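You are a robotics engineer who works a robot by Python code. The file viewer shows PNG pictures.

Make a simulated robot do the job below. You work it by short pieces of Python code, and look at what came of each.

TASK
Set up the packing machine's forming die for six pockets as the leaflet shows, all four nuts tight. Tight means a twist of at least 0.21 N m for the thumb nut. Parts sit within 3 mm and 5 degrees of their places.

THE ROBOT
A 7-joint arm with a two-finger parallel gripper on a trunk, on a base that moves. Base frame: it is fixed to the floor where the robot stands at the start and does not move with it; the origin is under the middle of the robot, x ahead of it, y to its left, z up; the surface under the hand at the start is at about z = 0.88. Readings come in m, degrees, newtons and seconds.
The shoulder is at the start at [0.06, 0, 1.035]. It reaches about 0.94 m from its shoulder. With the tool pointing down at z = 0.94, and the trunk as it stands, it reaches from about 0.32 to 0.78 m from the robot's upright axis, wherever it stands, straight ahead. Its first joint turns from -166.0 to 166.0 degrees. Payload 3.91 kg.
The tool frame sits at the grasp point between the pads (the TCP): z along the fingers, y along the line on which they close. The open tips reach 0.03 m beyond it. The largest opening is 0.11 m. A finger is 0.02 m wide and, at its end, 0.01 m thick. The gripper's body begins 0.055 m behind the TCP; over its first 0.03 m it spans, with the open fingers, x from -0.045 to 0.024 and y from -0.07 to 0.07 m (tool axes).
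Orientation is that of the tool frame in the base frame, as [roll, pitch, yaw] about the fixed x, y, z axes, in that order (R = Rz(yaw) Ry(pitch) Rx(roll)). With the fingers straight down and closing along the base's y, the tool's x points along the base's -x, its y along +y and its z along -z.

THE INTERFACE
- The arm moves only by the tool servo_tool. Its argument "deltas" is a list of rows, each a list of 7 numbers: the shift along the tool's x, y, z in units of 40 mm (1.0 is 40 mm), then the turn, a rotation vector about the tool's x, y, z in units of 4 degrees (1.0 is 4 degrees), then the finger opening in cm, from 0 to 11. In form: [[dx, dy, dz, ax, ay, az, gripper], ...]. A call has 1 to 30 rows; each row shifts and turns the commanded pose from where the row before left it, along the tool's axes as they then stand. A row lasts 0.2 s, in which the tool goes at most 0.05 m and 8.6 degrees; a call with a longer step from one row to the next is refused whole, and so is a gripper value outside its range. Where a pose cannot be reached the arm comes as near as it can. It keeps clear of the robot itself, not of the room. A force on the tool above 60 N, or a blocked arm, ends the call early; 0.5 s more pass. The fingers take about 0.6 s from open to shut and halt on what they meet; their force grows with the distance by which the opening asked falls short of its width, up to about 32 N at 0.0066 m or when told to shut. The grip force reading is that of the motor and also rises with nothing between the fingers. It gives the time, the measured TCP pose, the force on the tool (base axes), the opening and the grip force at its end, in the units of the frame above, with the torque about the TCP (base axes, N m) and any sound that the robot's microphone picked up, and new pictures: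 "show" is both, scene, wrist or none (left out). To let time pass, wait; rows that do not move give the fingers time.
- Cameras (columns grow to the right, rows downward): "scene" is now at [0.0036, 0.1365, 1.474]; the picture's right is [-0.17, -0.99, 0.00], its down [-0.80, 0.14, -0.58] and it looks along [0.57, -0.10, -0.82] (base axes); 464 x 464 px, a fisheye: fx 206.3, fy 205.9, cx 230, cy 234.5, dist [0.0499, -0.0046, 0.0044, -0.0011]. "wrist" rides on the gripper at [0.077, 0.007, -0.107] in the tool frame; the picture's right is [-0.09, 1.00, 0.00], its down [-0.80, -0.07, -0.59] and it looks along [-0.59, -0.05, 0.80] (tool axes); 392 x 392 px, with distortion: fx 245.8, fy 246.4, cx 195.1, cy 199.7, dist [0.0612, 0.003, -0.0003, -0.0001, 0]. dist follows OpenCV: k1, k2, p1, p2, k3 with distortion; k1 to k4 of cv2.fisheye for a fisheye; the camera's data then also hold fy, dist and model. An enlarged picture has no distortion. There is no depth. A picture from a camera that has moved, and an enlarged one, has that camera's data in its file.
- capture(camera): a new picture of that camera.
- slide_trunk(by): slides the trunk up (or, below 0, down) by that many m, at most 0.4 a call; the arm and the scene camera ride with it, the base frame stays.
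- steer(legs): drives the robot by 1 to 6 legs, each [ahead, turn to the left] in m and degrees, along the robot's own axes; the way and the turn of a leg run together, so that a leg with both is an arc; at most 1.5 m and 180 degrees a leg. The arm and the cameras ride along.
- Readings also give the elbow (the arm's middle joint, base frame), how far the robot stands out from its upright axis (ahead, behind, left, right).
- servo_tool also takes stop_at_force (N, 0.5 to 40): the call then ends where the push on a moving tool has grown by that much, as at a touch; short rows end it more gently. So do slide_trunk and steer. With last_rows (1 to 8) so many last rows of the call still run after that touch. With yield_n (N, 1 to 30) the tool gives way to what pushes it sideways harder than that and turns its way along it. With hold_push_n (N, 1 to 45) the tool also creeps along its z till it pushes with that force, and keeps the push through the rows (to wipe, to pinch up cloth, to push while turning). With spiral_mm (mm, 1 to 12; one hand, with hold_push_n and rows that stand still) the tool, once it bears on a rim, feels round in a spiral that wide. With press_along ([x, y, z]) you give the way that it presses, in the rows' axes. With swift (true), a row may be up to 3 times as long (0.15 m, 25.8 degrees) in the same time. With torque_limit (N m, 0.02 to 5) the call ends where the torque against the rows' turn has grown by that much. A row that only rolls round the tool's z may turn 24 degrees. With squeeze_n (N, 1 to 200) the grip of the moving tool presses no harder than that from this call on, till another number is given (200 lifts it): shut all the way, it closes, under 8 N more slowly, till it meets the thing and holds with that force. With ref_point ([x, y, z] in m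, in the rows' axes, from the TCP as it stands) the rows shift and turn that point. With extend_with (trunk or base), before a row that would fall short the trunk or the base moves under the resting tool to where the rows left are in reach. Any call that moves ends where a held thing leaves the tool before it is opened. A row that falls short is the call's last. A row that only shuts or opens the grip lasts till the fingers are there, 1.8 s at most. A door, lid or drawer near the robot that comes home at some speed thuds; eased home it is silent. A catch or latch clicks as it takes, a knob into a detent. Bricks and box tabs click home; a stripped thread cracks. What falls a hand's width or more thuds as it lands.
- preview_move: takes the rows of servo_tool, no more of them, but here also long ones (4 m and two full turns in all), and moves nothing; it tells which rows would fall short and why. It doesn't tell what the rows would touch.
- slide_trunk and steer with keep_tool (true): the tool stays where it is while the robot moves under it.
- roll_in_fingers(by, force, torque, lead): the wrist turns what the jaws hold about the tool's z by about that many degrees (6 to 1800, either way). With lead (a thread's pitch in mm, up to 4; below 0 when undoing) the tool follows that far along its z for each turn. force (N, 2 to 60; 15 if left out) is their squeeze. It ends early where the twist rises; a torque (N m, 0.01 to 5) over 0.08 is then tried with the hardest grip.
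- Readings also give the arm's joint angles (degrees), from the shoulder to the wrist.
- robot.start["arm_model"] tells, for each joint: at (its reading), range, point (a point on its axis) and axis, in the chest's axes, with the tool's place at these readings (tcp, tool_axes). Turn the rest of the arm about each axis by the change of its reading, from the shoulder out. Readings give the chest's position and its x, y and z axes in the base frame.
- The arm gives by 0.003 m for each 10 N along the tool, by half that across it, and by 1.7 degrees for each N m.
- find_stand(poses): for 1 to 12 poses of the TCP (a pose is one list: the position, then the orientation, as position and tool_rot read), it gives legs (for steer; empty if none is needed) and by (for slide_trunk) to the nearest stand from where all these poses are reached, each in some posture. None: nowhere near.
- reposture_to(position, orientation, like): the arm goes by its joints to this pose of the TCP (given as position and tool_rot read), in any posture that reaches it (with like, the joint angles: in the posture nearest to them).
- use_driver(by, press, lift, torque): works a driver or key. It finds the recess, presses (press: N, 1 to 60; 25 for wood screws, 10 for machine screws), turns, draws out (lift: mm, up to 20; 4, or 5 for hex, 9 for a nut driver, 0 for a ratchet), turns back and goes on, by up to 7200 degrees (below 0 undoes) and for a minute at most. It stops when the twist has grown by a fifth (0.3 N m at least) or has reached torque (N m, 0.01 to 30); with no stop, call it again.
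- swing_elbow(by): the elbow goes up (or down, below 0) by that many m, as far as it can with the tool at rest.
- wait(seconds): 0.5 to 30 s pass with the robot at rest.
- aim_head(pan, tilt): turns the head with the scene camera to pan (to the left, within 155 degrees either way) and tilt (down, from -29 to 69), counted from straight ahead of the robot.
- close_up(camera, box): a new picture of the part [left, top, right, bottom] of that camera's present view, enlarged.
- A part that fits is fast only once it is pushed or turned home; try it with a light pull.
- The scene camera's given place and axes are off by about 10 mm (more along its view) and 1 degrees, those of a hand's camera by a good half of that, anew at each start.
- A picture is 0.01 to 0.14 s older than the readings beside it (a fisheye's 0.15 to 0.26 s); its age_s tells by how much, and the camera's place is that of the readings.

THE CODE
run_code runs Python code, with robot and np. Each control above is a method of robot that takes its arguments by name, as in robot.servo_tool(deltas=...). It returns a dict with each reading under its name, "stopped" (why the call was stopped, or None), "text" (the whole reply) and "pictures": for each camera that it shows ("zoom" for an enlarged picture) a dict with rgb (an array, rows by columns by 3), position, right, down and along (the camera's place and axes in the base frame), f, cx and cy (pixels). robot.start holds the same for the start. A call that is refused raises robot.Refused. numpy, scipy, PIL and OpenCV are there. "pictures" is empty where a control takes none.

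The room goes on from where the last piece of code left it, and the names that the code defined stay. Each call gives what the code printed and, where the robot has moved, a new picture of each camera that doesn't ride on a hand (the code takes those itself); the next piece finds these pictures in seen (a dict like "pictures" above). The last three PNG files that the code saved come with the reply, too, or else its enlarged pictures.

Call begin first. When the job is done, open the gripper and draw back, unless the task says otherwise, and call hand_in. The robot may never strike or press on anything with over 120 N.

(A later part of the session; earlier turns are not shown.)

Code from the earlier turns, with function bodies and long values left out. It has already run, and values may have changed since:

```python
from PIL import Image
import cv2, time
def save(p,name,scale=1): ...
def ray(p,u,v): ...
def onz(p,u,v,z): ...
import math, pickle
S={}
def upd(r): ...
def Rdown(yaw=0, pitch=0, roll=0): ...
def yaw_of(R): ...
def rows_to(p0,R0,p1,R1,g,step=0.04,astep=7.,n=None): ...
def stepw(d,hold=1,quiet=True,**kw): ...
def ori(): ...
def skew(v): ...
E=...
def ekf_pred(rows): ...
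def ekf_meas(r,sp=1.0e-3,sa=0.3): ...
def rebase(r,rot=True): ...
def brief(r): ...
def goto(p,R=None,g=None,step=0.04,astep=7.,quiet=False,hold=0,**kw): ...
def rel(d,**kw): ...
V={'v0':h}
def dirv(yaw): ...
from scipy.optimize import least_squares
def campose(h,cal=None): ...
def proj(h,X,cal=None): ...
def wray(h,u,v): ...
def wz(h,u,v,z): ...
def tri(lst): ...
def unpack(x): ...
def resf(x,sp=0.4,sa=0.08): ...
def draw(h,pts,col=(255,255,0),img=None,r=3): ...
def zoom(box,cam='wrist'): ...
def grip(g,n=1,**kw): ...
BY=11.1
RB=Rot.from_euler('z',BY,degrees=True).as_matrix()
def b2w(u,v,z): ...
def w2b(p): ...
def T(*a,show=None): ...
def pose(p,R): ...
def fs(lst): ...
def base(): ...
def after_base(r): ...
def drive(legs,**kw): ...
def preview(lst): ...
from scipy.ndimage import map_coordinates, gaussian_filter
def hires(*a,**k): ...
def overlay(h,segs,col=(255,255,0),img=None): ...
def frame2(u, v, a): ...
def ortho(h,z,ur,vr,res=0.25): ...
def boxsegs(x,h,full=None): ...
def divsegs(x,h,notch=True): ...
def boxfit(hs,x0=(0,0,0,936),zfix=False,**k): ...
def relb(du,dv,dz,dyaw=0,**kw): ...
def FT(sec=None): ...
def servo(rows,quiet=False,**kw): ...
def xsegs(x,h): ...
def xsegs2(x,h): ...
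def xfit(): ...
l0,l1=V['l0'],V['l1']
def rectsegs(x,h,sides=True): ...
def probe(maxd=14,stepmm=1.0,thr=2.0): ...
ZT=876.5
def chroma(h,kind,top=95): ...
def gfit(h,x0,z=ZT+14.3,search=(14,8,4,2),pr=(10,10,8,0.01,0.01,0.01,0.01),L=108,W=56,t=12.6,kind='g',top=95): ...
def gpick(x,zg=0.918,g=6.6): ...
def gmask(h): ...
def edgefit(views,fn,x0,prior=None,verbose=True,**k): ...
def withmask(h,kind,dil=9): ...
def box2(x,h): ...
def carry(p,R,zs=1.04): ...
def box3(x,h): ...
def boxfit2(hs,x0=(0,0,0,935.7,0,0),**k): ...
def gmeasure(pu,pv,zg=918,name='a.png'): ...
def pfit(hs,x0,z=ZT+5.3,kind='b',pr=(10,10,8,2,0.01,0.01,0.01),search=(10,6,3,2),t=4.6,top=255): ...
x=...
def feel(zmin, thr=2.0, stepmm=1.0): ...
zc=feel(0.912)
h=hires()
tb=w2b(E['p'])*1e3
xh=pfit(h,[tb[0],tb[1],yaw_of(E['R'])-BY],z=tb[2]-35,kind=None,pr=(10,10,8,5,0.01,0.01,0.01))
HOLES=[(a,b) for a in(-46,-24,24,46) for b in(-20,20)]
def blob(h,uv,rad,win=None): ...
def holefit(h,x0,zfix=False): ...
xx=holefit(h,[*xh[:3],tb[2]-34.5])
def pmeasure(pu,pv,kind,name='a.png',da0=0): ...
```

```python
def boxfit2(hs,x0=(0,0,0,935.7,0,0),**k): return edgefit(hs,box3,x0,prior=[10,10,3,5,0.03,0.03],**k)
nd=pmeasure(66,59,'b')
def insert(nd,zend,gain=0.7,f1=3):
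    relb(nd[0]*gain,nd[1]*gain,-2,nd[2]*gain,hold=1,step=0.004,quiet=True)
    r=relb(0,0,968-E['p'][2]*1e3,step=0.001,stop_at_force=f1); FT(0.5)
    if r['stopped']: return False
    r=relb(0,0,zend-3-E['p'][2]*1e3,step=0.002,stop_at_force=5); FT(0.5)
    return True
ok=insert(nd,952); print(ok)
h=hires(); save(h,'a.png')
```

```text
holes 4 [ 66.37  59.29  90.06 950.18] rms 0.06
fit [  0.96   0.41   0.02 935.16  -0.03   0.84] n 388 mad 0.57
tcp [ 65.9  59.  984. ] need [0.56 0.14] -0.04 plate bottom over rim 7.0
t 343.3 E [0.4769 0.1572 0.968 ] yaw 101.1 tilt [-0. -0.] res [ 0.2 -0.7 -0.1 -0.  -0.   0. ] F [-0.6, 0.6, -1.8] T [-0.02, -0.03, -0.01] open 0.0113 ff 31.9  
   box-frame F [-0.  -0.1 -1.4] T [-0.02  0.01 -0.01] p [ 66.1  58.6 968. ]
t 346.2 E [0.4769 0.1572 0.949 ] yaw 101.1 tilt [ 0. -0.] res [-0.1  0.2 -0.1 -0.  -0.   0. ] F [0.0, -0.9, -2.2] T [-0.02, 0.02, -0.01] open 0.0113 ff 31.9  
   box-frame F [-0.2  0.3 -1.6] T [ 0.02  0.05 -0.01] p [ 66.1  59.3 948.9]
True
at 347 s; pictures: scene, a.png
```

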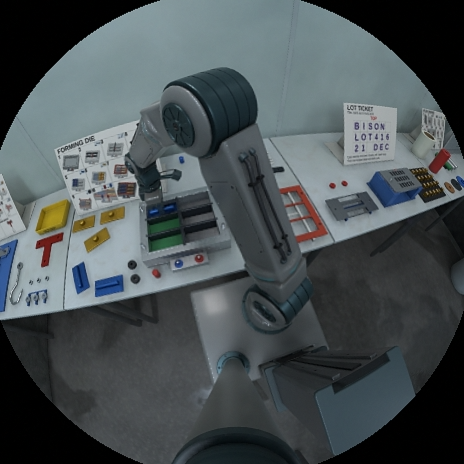

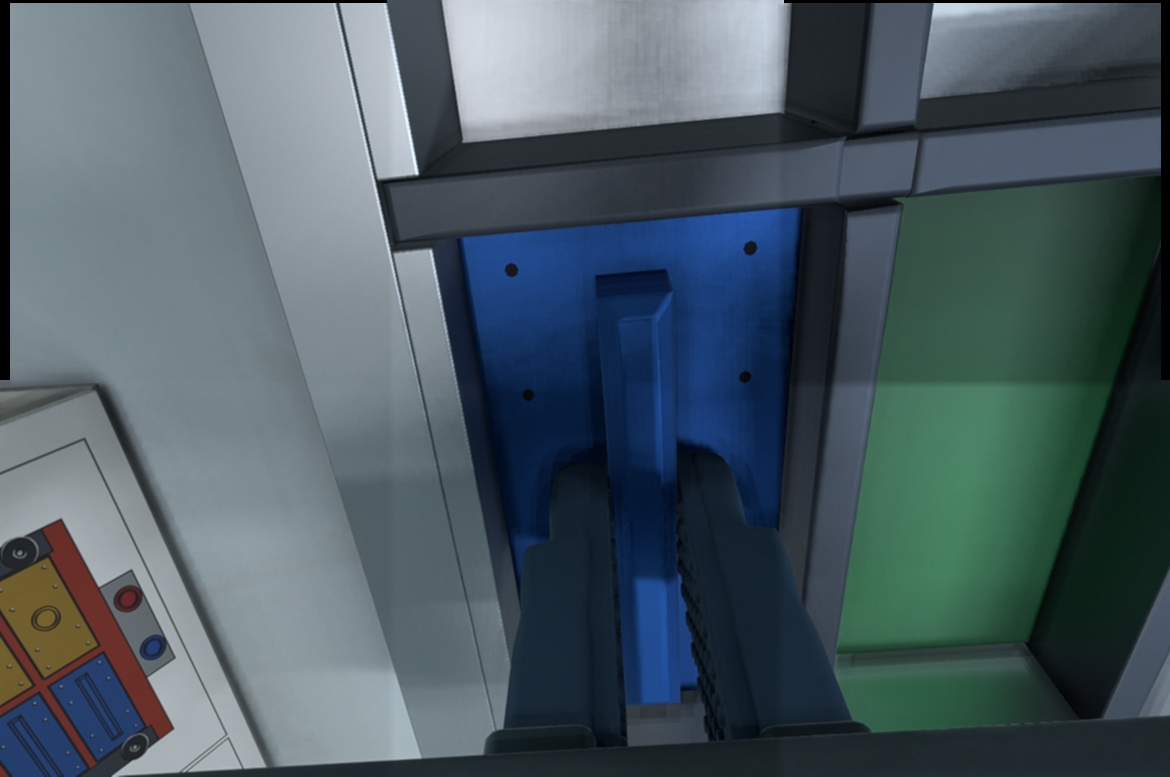

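```python
zc=feel(0.942,thr=2.0)
grip(2.0,2); relb(0,0,45,step=0.015,hold=1)
h=hires(); xx=holefit(h,[66,59,90,915]); save(h,'a.png')
```

```text
contact at 948.1 [-0.3 -0.3  3.4]
t 350.2 E [0.4768 0.1573 0.9473] yaw 101.1 tilt [-0. -0.] res [-0.2  0.7  1.3 -0.3  0.   0.1] F [-1.1, 0.1, -1.2] T [-0.02, -0.01, 0.01] open 0.0203 ff 0.1  
   >> mean force: [-0.16, 0.07, -0.46]
t 351.6 E [0.4768 0.1572 0.9923] yaw 101.1 tilt [-0. -0.] res [-0.2 -0.4  0.3 -0.3  0.   0.1] F [-0.6, -0.4, -0.1] T [-0.05, -0.03, 0.03] open 0.0203 ff 0.1  
holes 4 [ 66.79  60.28  90.04 914.86] rms 0.08
at 352 s; pictures: scene, a.png
```

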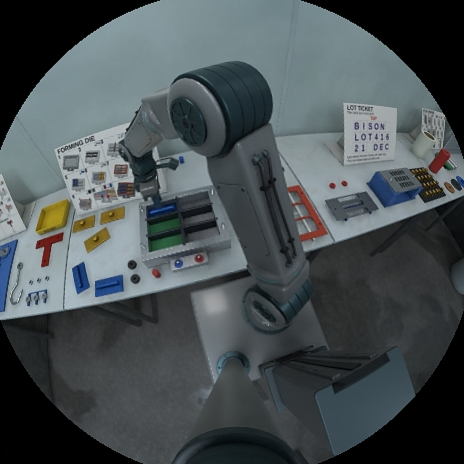

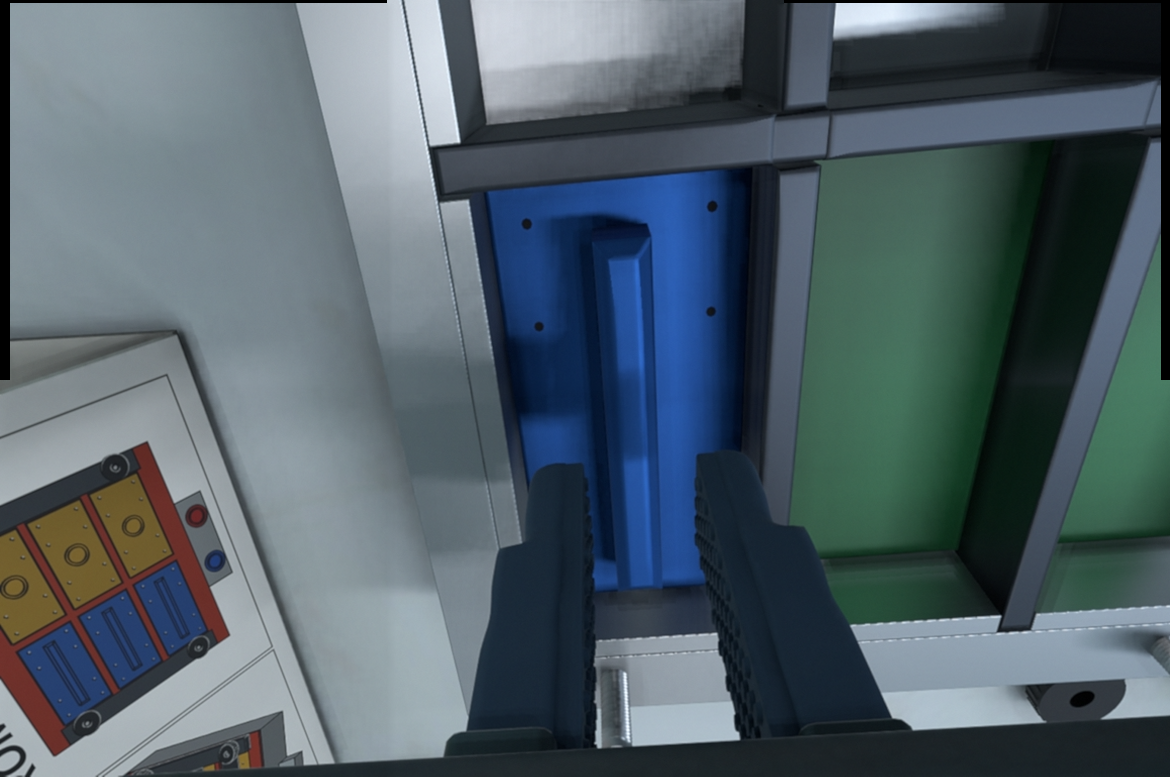

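```python
def bz(h,uv,z): return w2b(wz(h,*uv,z*1e-3))*1e3
def rect_from(h,a,b,c,z):
    # a-b long edge, b-c short edge
    A,B_,C=[bz(h,p,z)[:2] for p in(a,b,c)]; d=B_-A; return np.r_[(A+C)/2,math.degrees(math.atan2(d[1],d[0]))],np.linalg.norm(d),np.linalg.norm(C-B_)
xb2=rect_from(l1,(844,261),(880,477),(997,440),884); print(xb2)
xb1=rect_from(l1,(912,510),(733,605),(780,666),884); print(xb1)
relb(0,0,50,quiet=True)
x=xb2[0]
goto(b2w(x[0]*1e-3,x[1]*1e-3,1.04),Rdown(BY+x[2]),g=2.6,quiet=True)
goto(b2w(x[0]*1e-3,x[1]*1e-3,0.975),Rdown(BY+x[2]),hold=2,step=0.02)
h=hires(); x=pfit(h,x,z=884,kind=None,pr=(10,10,8,3,0.01,0.01,0.01),t=7); x=holefit(h,x)
Image.fromarray(overlay(h,rectsegs([*x,108,56,8],h))).save('a.png')
```

```text
(array([-149.1456,  286.3742,   90.9469]), np.float64(108.30595938074079), np.float64(55.52142303253139))
(array([-93.0463, 407.6985,  16.0844]), np.float64(104.636249606133), np.float64(56.72241754054358))
t 356.1 E [0.2222 0.3389 0.975 ] yaw 102.0 tilt [ 0. -0.] res [ 1.7  0.7  0.1 -0.1 -0.   0.1] F [-0.1, 1.0, -0.2] T [0.0, 0.0, -0.03] open 0.0265 ff 0.1  
   >> mean force: [0.09, -0.05, -0.28]
fit [-151.89  287.25   90.35  887.59] n 169 mad 0.27
holes 4 [-151.97  288.65   90.36  885.61] rms 0.03
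at 356 s; pictures: scene, a.png
```

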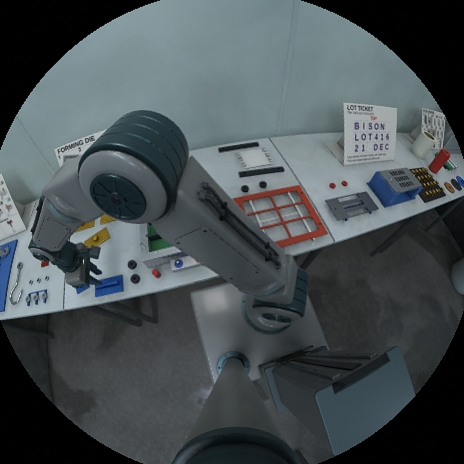

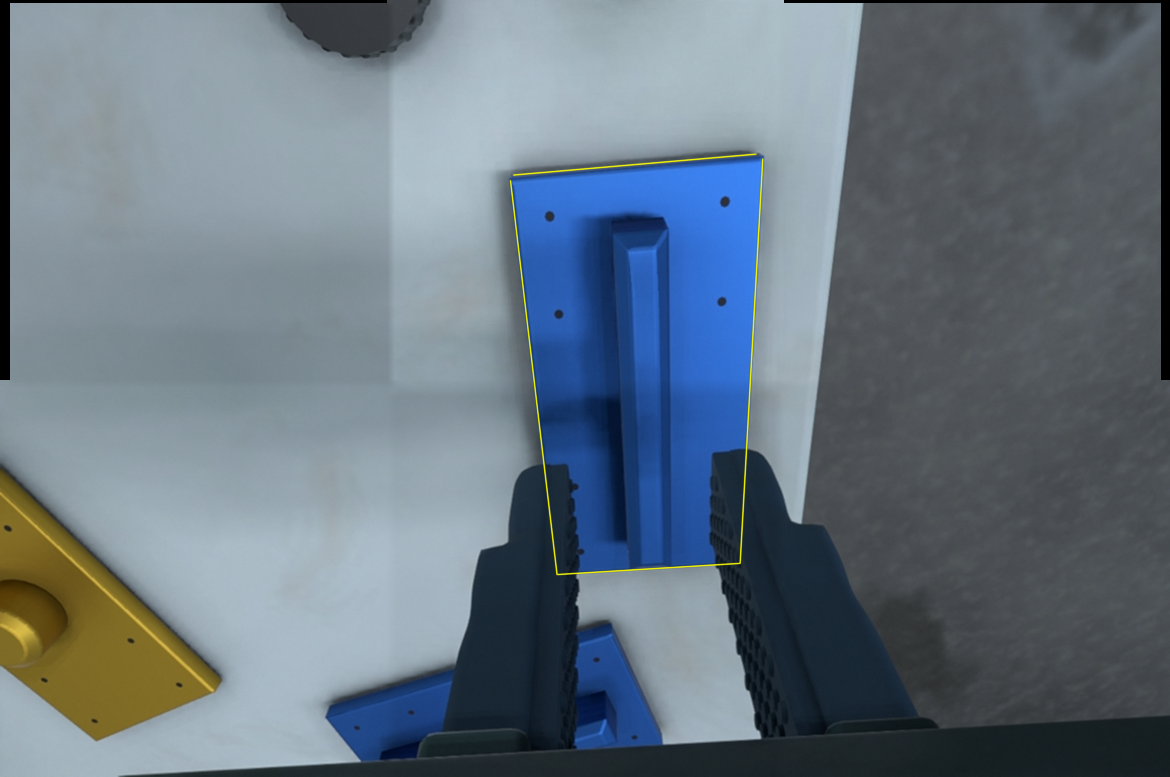

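```python
def ppick(x,g=2.4,yaw=None,gap=34.3):
    goto(b2w(x[0]*1e-3,x[1]*1e-3,0.948)+E['R'][:,1]*0.0005,Rdown(BY+(x[2] if yaw is None else yaw)),g=g,step=0.02,quiet=True)
    r=relb(0,0,x[3]+gap-E['p'][2]*1e3,step=0.01,stop_at_force=4)
    if r['stopped']: relb(0,0,1.5,quiet=True)
    grip(0,1,quiet=True); grip(0,2)
    relb(0,0,15,step=0.005,quiet=True); relb(0,0,30,step=0.02,quiet=True)
ppick(x)
carry(b2w(0.0,0.059,0.984),Rdown(BY+90))
nd=pmeasure(0,59,'b')
```

```text
t 358.7 E [0.2184 0.34   0.9197] yaw 101.5 tilt [0. 0.] res [ 0.8 -0.2 -1.2 -0.1 -0.   0.1] F [0.0, 0.4, 0.3] T [0.02, 0.01, -0.04] open 0.0244 ff 0.1  
t 359.7 E [0.2185 0.34   0.9195] yaw 101.5 tilt [0. 0.] res [ 0.7  0.1 -1.1 -0.1  0.   0.1] F [0.1, 0.5, 0.0] T [-0.06, 0.03, 0.01] open 0.0115 ff 32.0  
   >> mean force: [0.7, 0.1, 0.19]
t 366.3 E [0.4119 0.1442 0.9841] yaw 101.1 tilt [0. 0.] res [-0.7 -0.6  0.7 -0.   0.   0. ] F [-0.4, -0.3, -1.1] T [-0.02, 0.0, 0.01] open 0.0115 ff 32.4  
   >> mean force: [0.02, 0.39, -2.39]
holes 4 [  0.32  58.99  89.98 949.75] rms 0.03
fit [  1.69  -0.3    0.19 935.92   0.07   0.2 ] n 684 mad 0.76
tcp [ -0.1  58.9 984.1] need [ 1.18 -0.29] 0.2 plate bottom over rim 5.8
at 366 s; pictures: scene, a.png
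```

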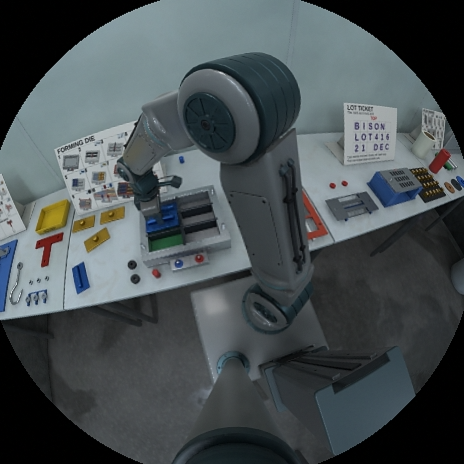

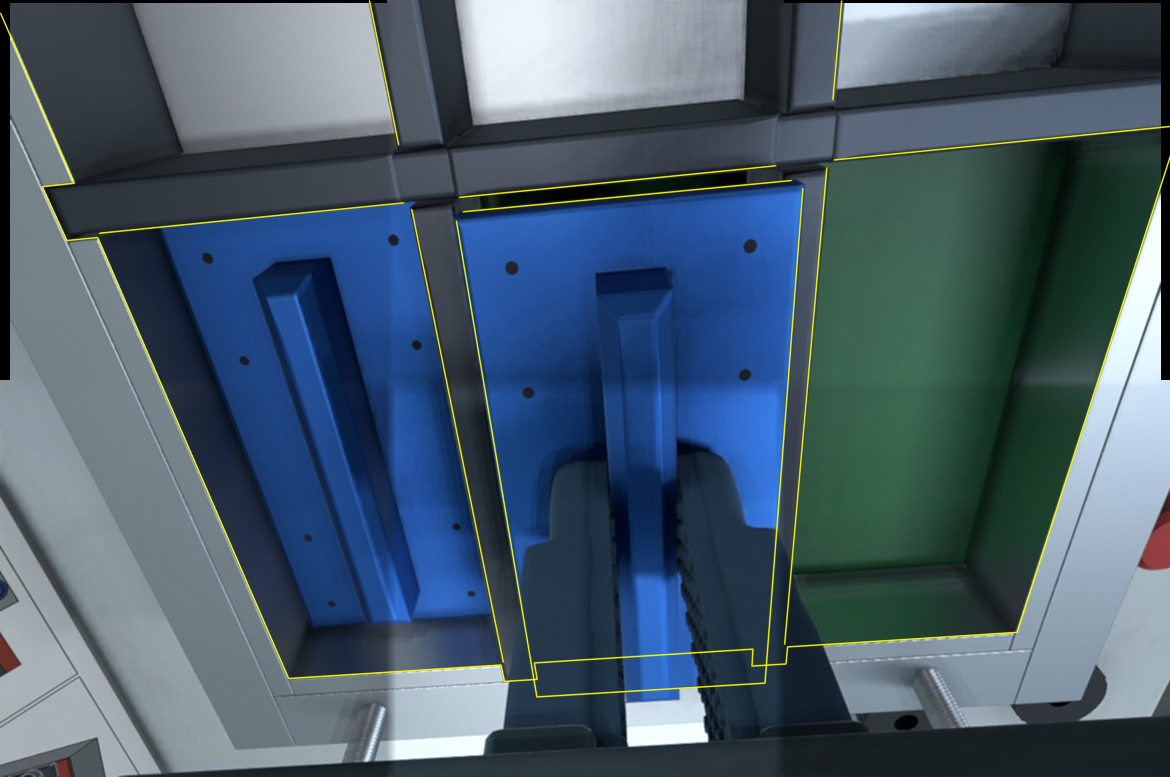

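```python
def finish(pu,pv,zend,gopen,ztop,yaw=90):
    zc=feel(zend*1e-3-0.006,thr=2.0)
    if zc is None or zc*1e3>zend+2.5: print('not seated?'); return False
    grip(gopen,2,quiet=True); relb(0,0,990-E['p'][2]*1e3,step=0.015,hold=1,quiet=True)
    h=hires(); xx=holefit(h,[pu,pv,yaw,ztop]); save(h,'a.png'); return True
ok=insert(nd,953.5)
if ok and not S['r']['stopped']: ok=finish(0,59,948.3,2.0,915)
else: nd=pmeasure(0,59,'b')
print(ok)
```

```text
t 370.3 E [0.4127 0.1444 0.968 ] yaw 101.2 tilt [ 0. -0.] res [-0.1  1.2  0.  -0.1  0.1 -0.1] F [0.2, -0.2, -1.8] T [-0.01, 0.02, 0.02] open 0.0115 ff 32.4  
   box-frame F [-0.2  0.4 -1.8] T [-0.01 -0.01  0.02] p [  0.7  60.  968.1]
t 372.9 E [0.4127 0.1444 0.9506] yaw 101.2 tilt [0. 0.] res [ 0.  -0.3  1.1 -0.1  0.1 -0.1] F [-0.9, 0.5, -1.9] T [-0.04, 0.02, -0.01] open 0.0115 ff 31.8  
   box-frame F [-0.   0.1 -1.5] T [-0.01 -0.02  0.  ] p [  0.7  58.9 951.8]
contact at 948.5 [-0.1  0.9  4.2]
holes 4 [  0.28  58.42  90.18 915.82] rms 0.13
True
at 380 s; pictures: scene, a.png
```

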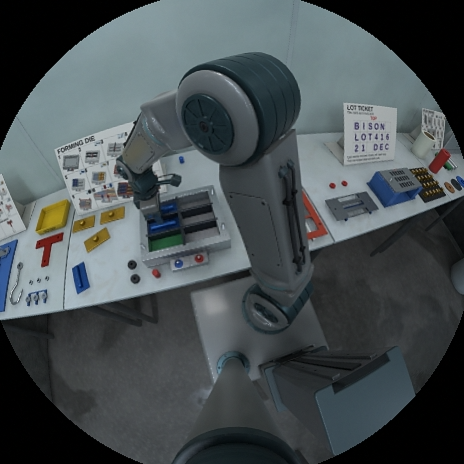

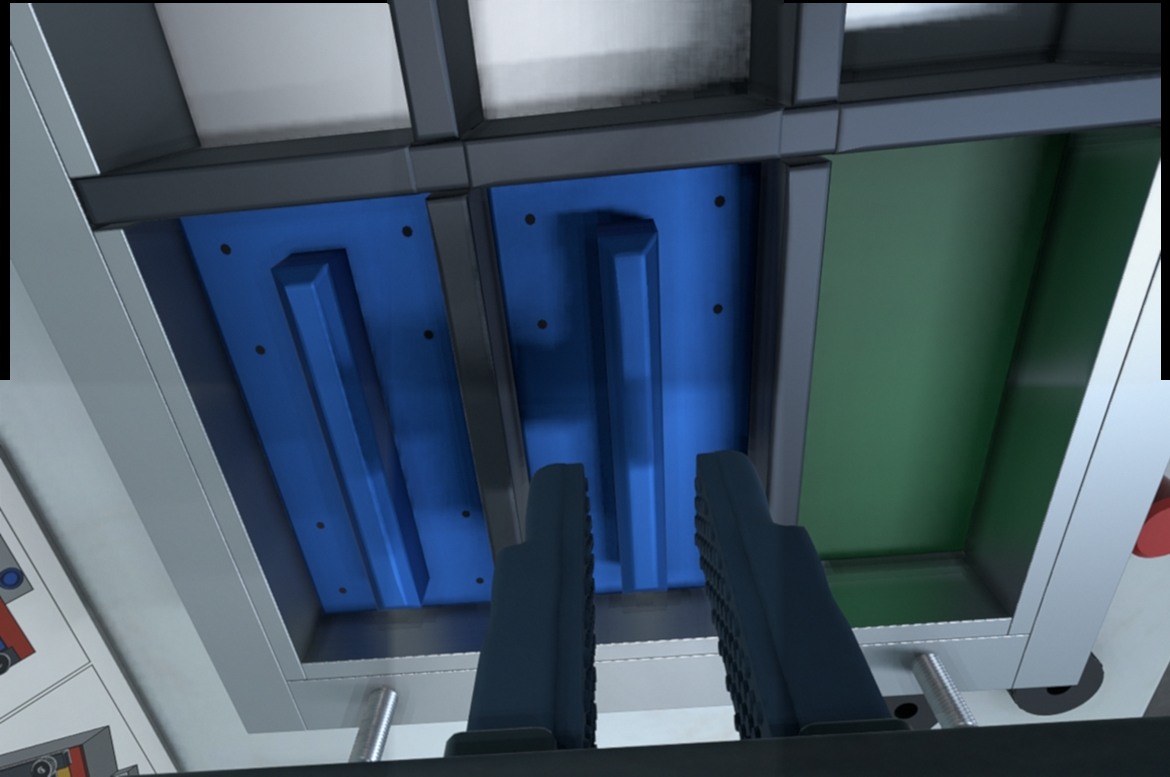

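```python
relb(0,0,50,quiet=True)
x=xb1[0]+[-1,2,0]
goto(b2w(x[0]*1e-3,x[1]*1e-3,1.04),Rdown(BY+x[2]),g=2.6,quiet=True)
goto(b2w(x[0]*1e-3,x[1]*1e-3,0.975),Rdown(BY+x[2]),hold=2,step=0.02)
h=hires(); x=pfit(h,x,z=885,kind=None,pr=(10,10,8,3,0.01,0.01,0.01),t=7,search=(20,10,5,2)); x=holefit(h,x)
Image.fromarray(overlay(h,rectsegs([*x,108,56,8],h))).save('a.png')
```

```text
t 384.8 E [0.2521 0.4704 0.975 ] yaw 27.2 tilt [ 0. -0.] res [-0.7  0.6 -0.1  0.  -0.2 -0.1] F [-0.3, -0.5, 0.0] T [-0.04, 0.03, 0.02] open 0.0266 ff 0.1  
   >> mean force: [-0.17, 0.27, -0.58]
fit [-93.63 408.99  17.13 886.35] n 152 mad 0.14
holes 4 [-94.03 408.85  16.97 884.81] rms 0.02
at 385 s; pictures: scene, a.png
```

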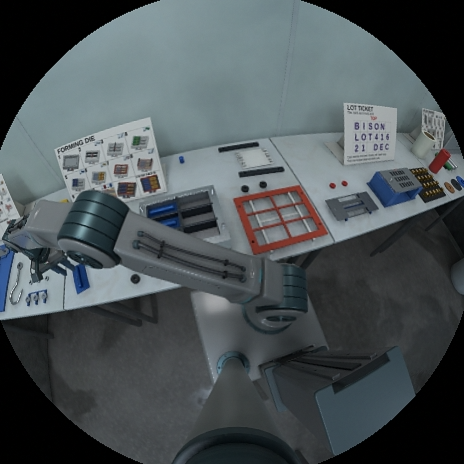

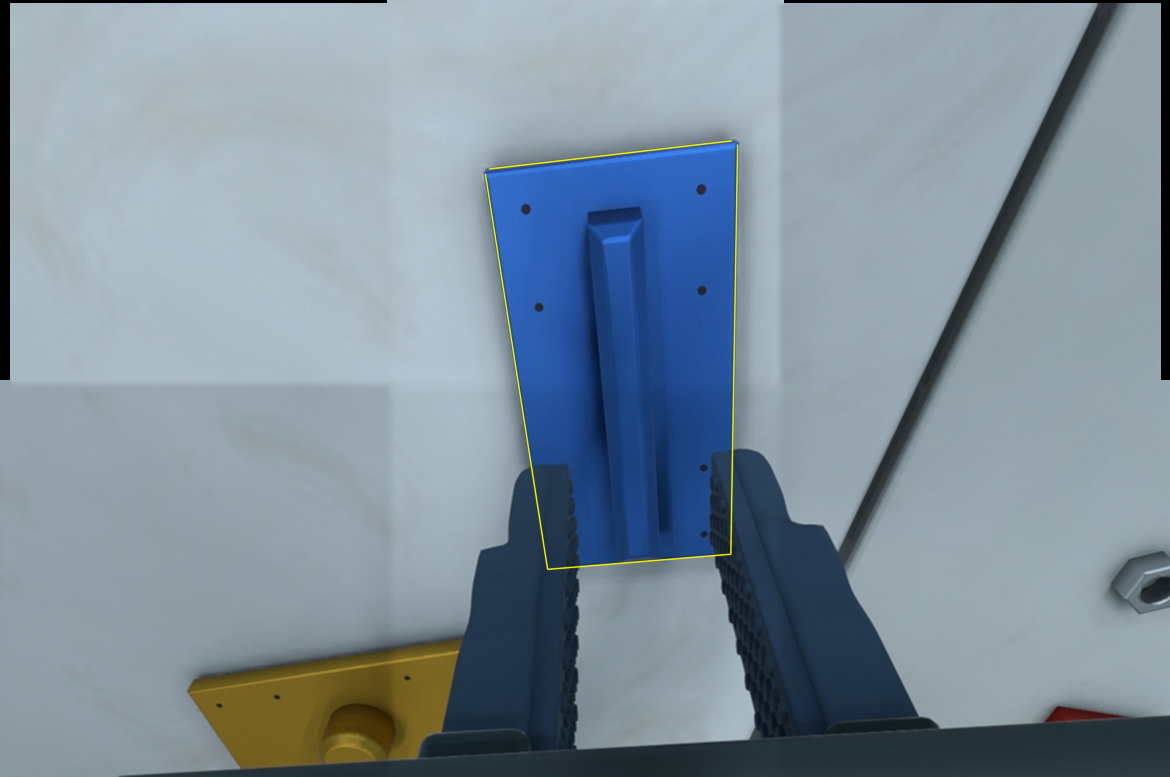

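```python
ppick(x)
carry(b2w(-0.066,0.059,0.984),Rdown(BY+90))
nd=pmeasure(-66,59,'b')
```

```text
t 387.4 E [0.252  0.4699 0.9193] yaw 28.1 tilt [-0. -0.] res [-1.1 -0.2  1.3  0.  -0.2 -0.3] F [-0.3, 0.2, 0.9] T [-0.01, -0.01, 0.0] open 0.0244 ff 0.1  
t 388.5 E [0.2521 0.47   0.9195] yaw 28.1 tilt [-0. -0.] res [ 0.6  0.6  0.9  0.1 -0.2 -0.3] F [-0.4, 0.9, 0.5] T [0.05, -0.02, 0.02] open 0.0113 ff 31.4  
   >> mean force: [-0.49, 0.41, 0.26]
t 396.1 E [0.3472 0.1315 0.9842] yaw 101.1 tilt [-0.  0.] res [-0.5  0.1  1.  -0.1  0.2 -0.1] F [-0.4, -0.2, -1.4] T [0.0, 0.0, 0.01] open 0.0113 ff 32.0  
   >> mean force: [-0.08, 0.23, -2.25]
holes 4 [-65.63  59.09  90.07 949.27] rms 0.10
fit [  1.09   0.17   0.07 935.25  -0.37  -0.13] n 529 mad 0.31
tcp [-66.1  59.  984.2] need [0.65 0.  ] -0.0 plate bottom over rim 6.0
at 396 s; pictures: scene, a.png
```

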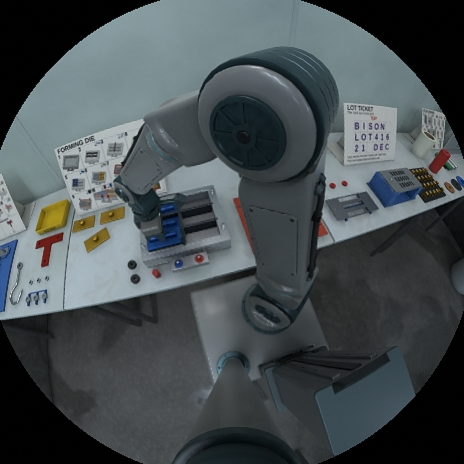

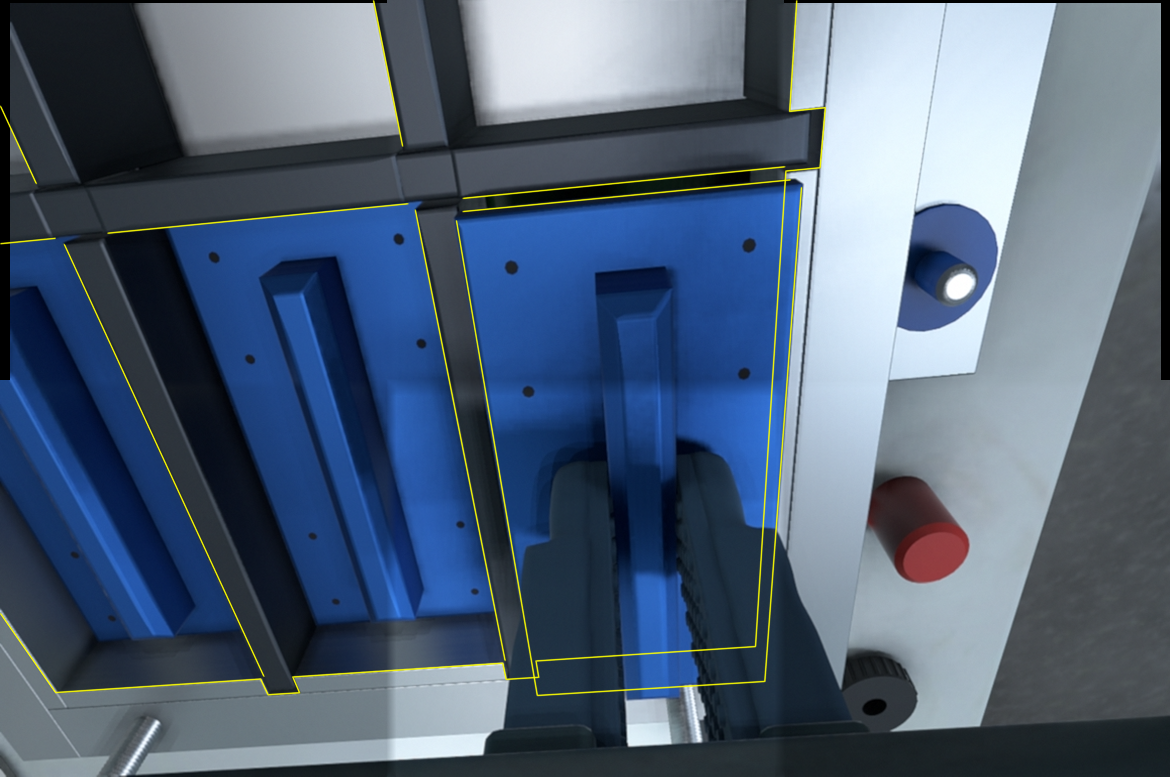

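```python
ok=insert(nd,953.5)
if ok and not S['r']['stopped']: ok=finish(-66,59,948.5,2.0,915)
else: nd=pmeasure(-66,59,'b')
print(ok)
if ok:
    relb(0,0,50,quiet=True)
    x=np.array([46.5,343.5,112])
    goto(b2w(x[0]*1e-3,x[1]*1e-3,1.04),Rdown(BY+x[2]-90),g=3.6,quiet=True)
    goto(b2w(x[0]*1e-3,x[1]*1e-3,0.975),Rdown(BY+x[2]-90),hold=2,step=0.02)
    h=hires(); x=pfit(h,x,z=885,kind='y',pr=(10,10,8,3,0.01,0.01,0.01),t=7,search=(20,10,5,2)); x=holefit(h,x)
    Image.fromarray(overlay(h,rectsegs([*x,108,56,8],h))).save('b.png')
```

```text
t 400.1 E [0.3474 0.1315 0.9679] yaw 101.1 tilt [-0.  0.] res [-0.1 -0.7 -0.5 -0.1  0.2 -0.1] F [-0.3, 0.4, -2.4] T [-0.01, 0.0, 0.04] open 0.0113 ff 31.8  
   box-frame F [-0.2  0.1 -1.8] T [0.02 0.01 0.03] p [-66.1  58.5 967.6]
t 402.8 E [0.3475 0.1315 0.9503] yaw 101.1 tilt [-0.  0.] res [ 0.8  0.2 -1.5 -0.   0.2  0. ] F [-0.4, -0.3, -1.1] T [0.06, 0.0, -0.04] open 0.0113 ff 31.9  
   box-frame F [-0.3 -0.4 -0.5] T [ 0.05 -0.03  0.02] p [-65.  59. 949.]
contact at 948.1 [ 0.4 -0.4  2.9]
holes 4 [-64.12  58.92  90.11 914.83] rms 0.04
True
t 413.7 E [0.4027 0.4323 0.9752] yaw 33.1 tilt [-0. -0.] res [-0.9 -0.6  1.  -0.1  0.   0. ] F [0.1, 0.2, 1.0] T [0.0, 0.01, 0.01] open 0.0363 ff 0.3  
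   >> mean force: [-0.35, -0.02, -0.21]
fit [ 47.69 343.69 112.3  884.44] n 206 mad 0.04
holes 6 [ 47.79 343.77 112.29 884.33] rms 0.09
at 414 s; pictures: scene, a.png, b.png
```

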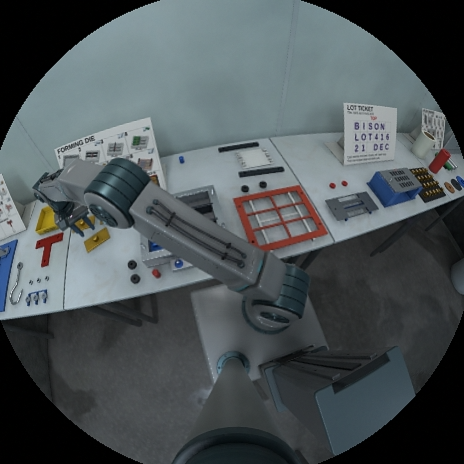

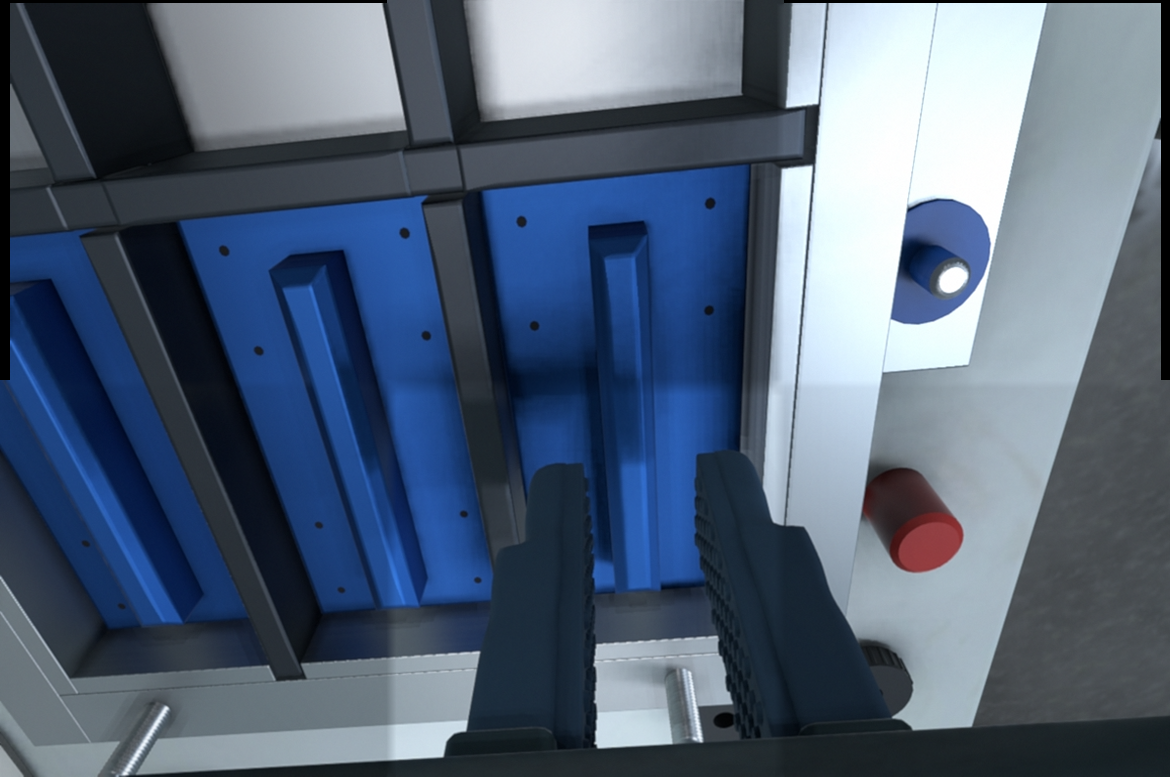

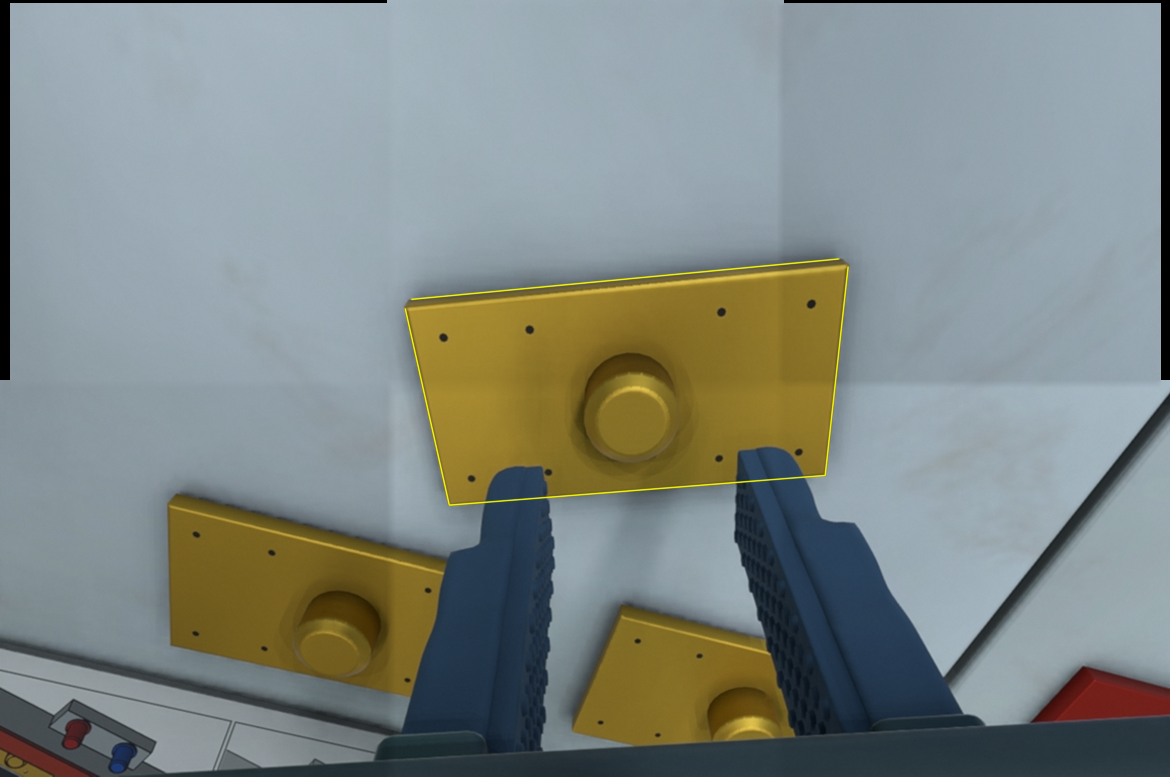

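```python
ppick(x,g=3.6,yaw=x[2]-90)
carry(b2w(0.066,-0.059,0.984),Rdown(BY))
nd=pmeasure(66,-59,'y',da0=90)
```

```text
t 416.2 E [0.4036 0.4333 0.9185] yaw 33.4 tilt [0. 0.] res [-1.2 -0.2 -0.5 -0.1  0.1  0.2] F [-0.3, 0.8, 0.1] T [0.03, 0.01, 0.02] open 0.0363 ff 0.1  
t 417.3 E [0.4035 0.4333 0.9184] yaw 33.4 tilt [0. 0.] res [-0.8  0.  -0.7 -0.   0.1  0.2] F [0.5, 0.4, 0.6] T [0.04, 0.0, 0.04] open 0.0229 ff 32.2  
   >> mean force: [0.0, -0.23, -0.44]
t 424.8 E [0.4991 0.041  0.9841] yaw 11.1 tilt [0. 0.] res [-1.5 -0.5  0.3  0.  -0.1  0.2] F [0.0, 0.5, -2.0] T [0.02, -0.01, -0.01] open 0.0229 ff 31.7  
   >> mean force: [-0.32, 0.16, -2.0]
holes 5 [ 66.2  -59.55  89.79 950.25] rms 0.12
fit [  1.82   0.1   -0.27 935.88  -0.14   0.24] n 384 mad 0.23
tcp [ 65.6 -59.  984.1] need [1.34 0.34] -0.06 plate bottom over rim 6.4
at 425 s; pictures: scene, a.png
```

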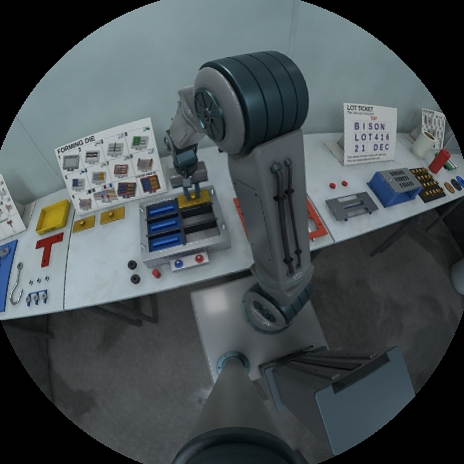

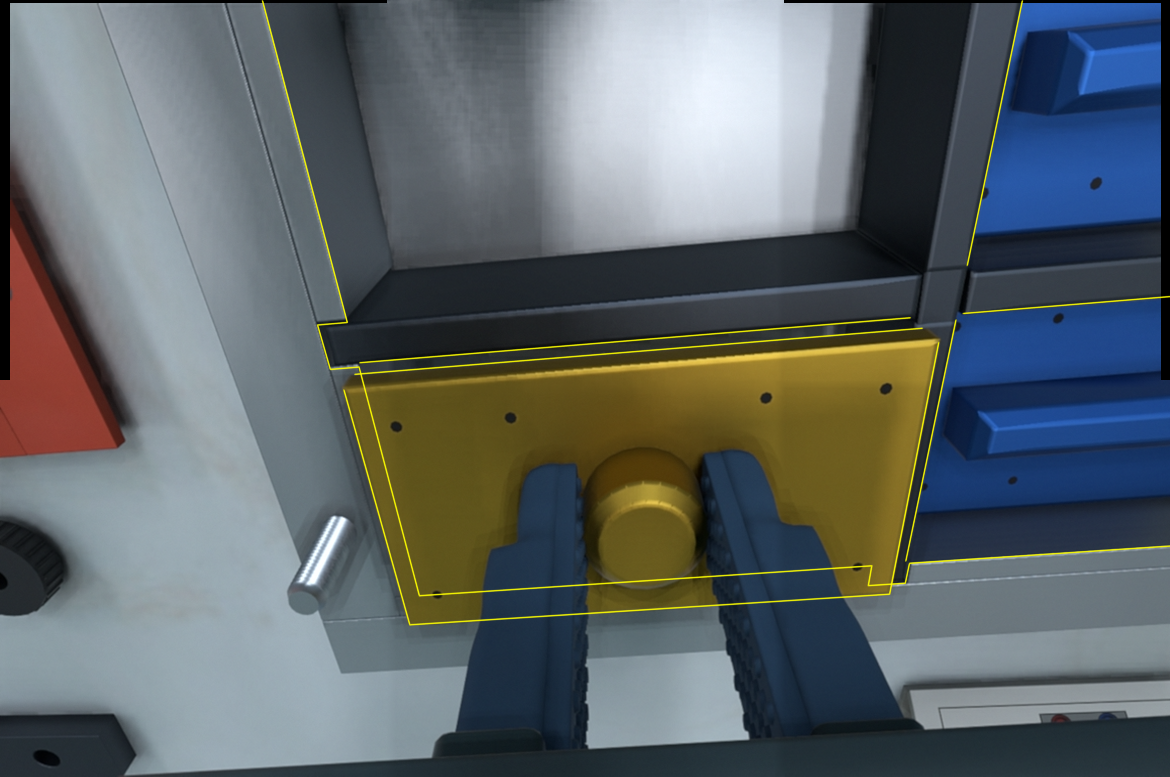

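```python
ok=insert(nd,937.5,gain=0.8)
if ok and not S['r']['stopped']: ok=finish(66,-59,932.3,3.4,899)
else: nd=pmeasure(66,-59,'y',da0=90)
print(ok)
if ok:
    relb(0,0,50,quiet=True)
    x=np.array([144.7,279.4,89])
    goto(b2w(0.10,0.25,1.04),Rdown(BY+x[2]-90),g=3.6,quiet=True)
    goto(b2w(x[0]*1e-3-0.005,x[1]*1e-3,0.975),Rdown(BY+x[2]-90),hold=2,step=0.02)
    h=hires(); x=pfit(h,x,z=885,kind='y',pr=(10,10,8,3,0.01,0.01,0.01),t=7,search=(20,10,5,2)); x=holefit(h,x)
    Image.fromarray(overlay(h,rectsegs([*x,108,56,8],h))).save('b.png')
```

```text
t 427.2 E [0.5004 0.0417 0.9772] yaw 11.0 tilt [-0.  0.] res [ 0.6  0.4  1.2  0.  -0.1  0.3] F [0.2, -0.2, -0.7] T [0.02, 0.0, 0.04] open 0.0229 ff 31.5 STOP: stopped in row 7: the force on the tool changed by as much as was aske
   box-frame F [-0.1  0.3 -1.6] T [0.   0.01 0.  ] p [ 67.5 -58.4 977.3]
holes 5 [ 67.57 -59.12  89.76 943.36] rms 0.13
fit [  0.3    0.38  -0.34 934.06  -0.21   0.19] n 356 mad 0.22
tcp [ 67.  -58.6 977.2] need [-1.62  0.1 ] -0.1 plate bottom over rim 1.3
False
at 428 s; pictures: scene, a.png
```

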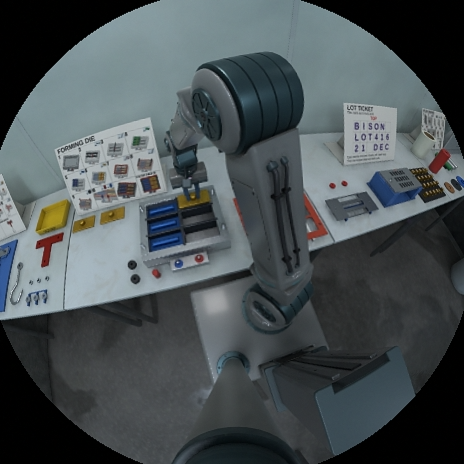

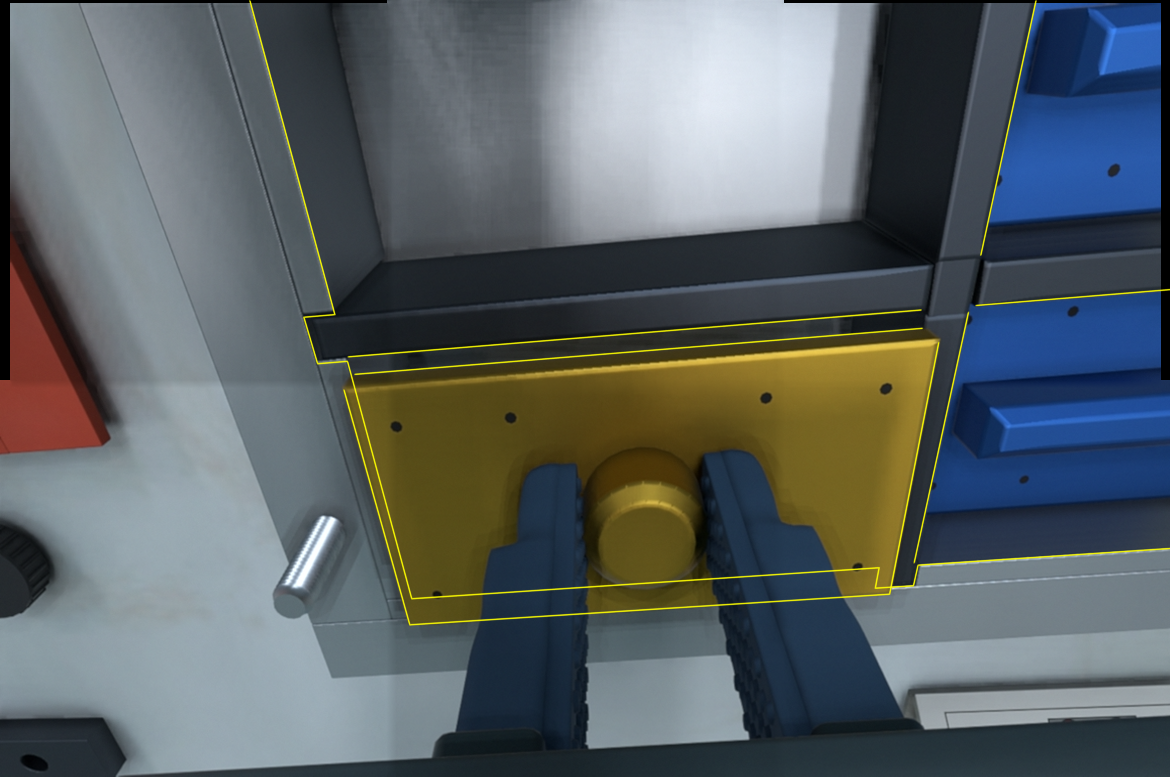

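```python
def insert2(nd,zend,gain=0.7):
    relb(nd[0]*gain,nd[1]*gain,1,nd[2]*gain,hold=1,step=0.004,quiet=True)
    return insert([0,0,0],zend)
ok=insert2(nd,937.5,0.8)
if ok and not S['r']['stopped']: ok=finish(66,-59,932.3,3.4,899)
else: ok=False; nd=pmeasure(66,-59,'y',da0=90)
print(ok)
def yhover(x,du=-5):
    relb(0,0,50,quiet=True)
    goto(b2w(min(0.10,x[0]*1e-3),x[1]*1e-3-0.02,1.04),Rdown(BY+x[2]-90),g=3.6,quiet=True)
    goto(b2w((x[0]+du)*1e-3,x[1]*1e-3,0.975),Rdown(BY+x[2]-90),hold=2,step=0.02)
    h=hires(); x=pfit(h,x,z=885,kind='y',pr=(10,10,8,3,0.01,0.01,0.01),t=7,search=(20,10,5,2)); x=holefit(h,x)
    Image.fromarray(overlay(h,rectsegs([*x,108,56,8],h))).save('b.png'); return x
if ok: x=yhover(np.array([144.7,279.4,89]))
```

```text
t 430.3 E [0.4992 0.0414 0.9771] yaw 11.0 tilt [-0. -0.] res [ 0.6 -0.4  3.3  0.4  0.1  0. ] F [-0.5, -0.4, -1.0] T [-0.01, 0.02, 0.0] open 0.0229 ff 32.2 STOP: stopped in row 4: the force on the tool changed by as much as was aske
   box-frame F [-0.1  0.  -1.5] T [0.03 0.   0.01] p [ 66.  -59.3 977.1]
holes 5 [ 66.34 -59.2   89.67 943.26] rms 0.11
fit [  0.28   0.1   -0.   936.02  -0.08   0.05] n 385 mad 0.39
tcp [ 65.7 -58.7 977.1] need [-0.06  0.29] 0.32 plate bottom over rim -0.8
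False
at 431 s; pictures: scene, a.png
```

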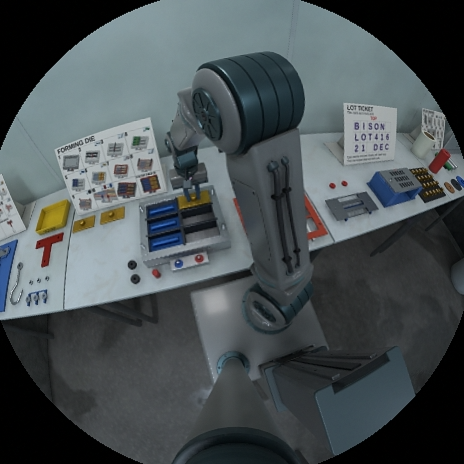

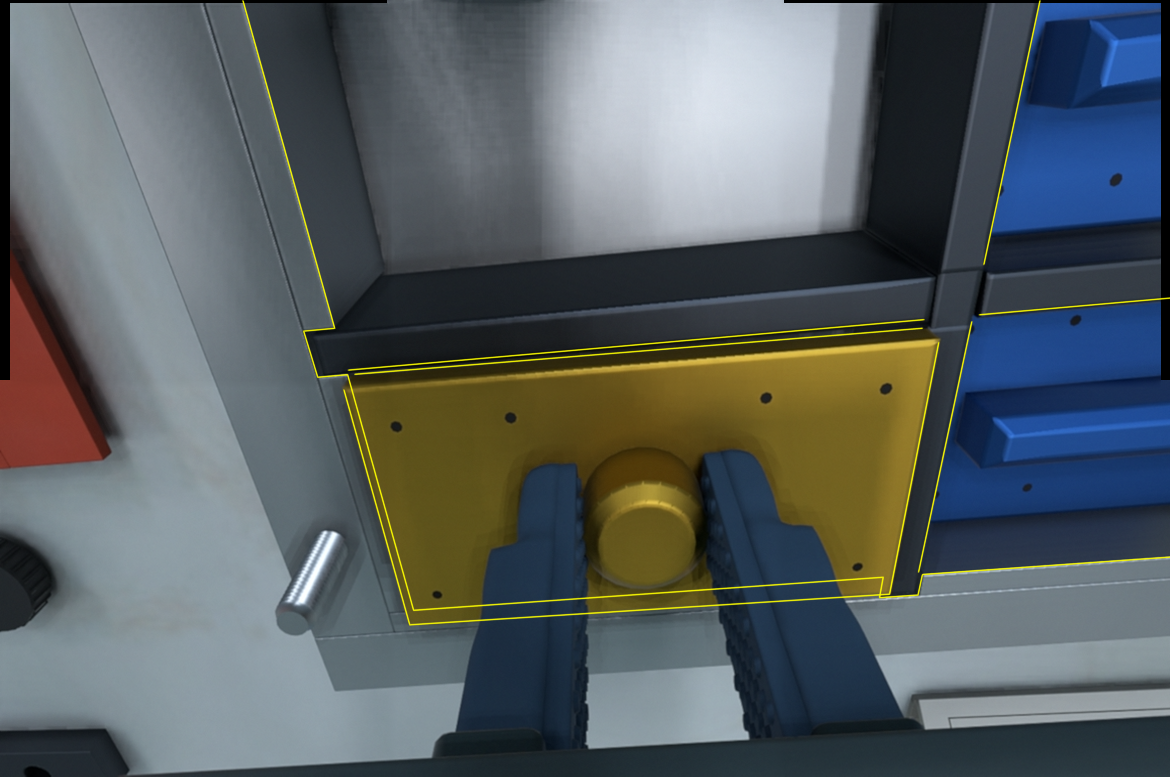

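```python
def meanFT(n=6):
    Fs=[];Ts=[]
    for i in range(n):
        r=upd(robot.wait(seconds=0.5)); Fs.append(r['mean force']); Ts.append(r['torque'])
    return np.mean(Fs,0)@RB,np.mean(Ts,0)@RB
F0,T0=meanFT(4); print(F0,T0)
relb(0,0.2,-1.5,0.25,hold=2); F,T_=meanFT(4); print(F-F0,T_-T0)
relb(0,0,-1.0,hold=2); F,T_=meanFT(4); print(F-F0,T_-T0)
```

```text
[-0.0343 -0.006  -1.4575] [ 0.0167 -0.0058 -0.0075]
t 433.5 E [0.4992 0.0416 0.975 ] yaw 11.2 tilt [-0. -0.] res [ 0.7 -0.3 -1.1  0.4  0.1 -0.2] F [-0.2, 0.3, -2.2] T [0.01, 0.02, 0.01] open 0.0229 ff 32.0  
   >> mean force: [-0.68, 0.54, -1.31]
[-0.2727 -0.1172 -0.24  ] [-0.0231  0.0249  0.0175]
t 436.2 E [0.4992 0.0415 0.9734] yaw 11.2 tilt [-0. -0.] res [-0.4 -0.9 -1.8  0.4  0.1 -0.2] F [0.4, 0.5, -0.8] T [-0.04, 0.01, -0.01] open 0.0229 ff 32.2  
   >> mean force: [-0.37, -0.03, -1.25]
[-0.0746  0.0223 -0.265 ] [-0.0172  0.0161  0.03  ]
at 438 s; pictures: scene
```

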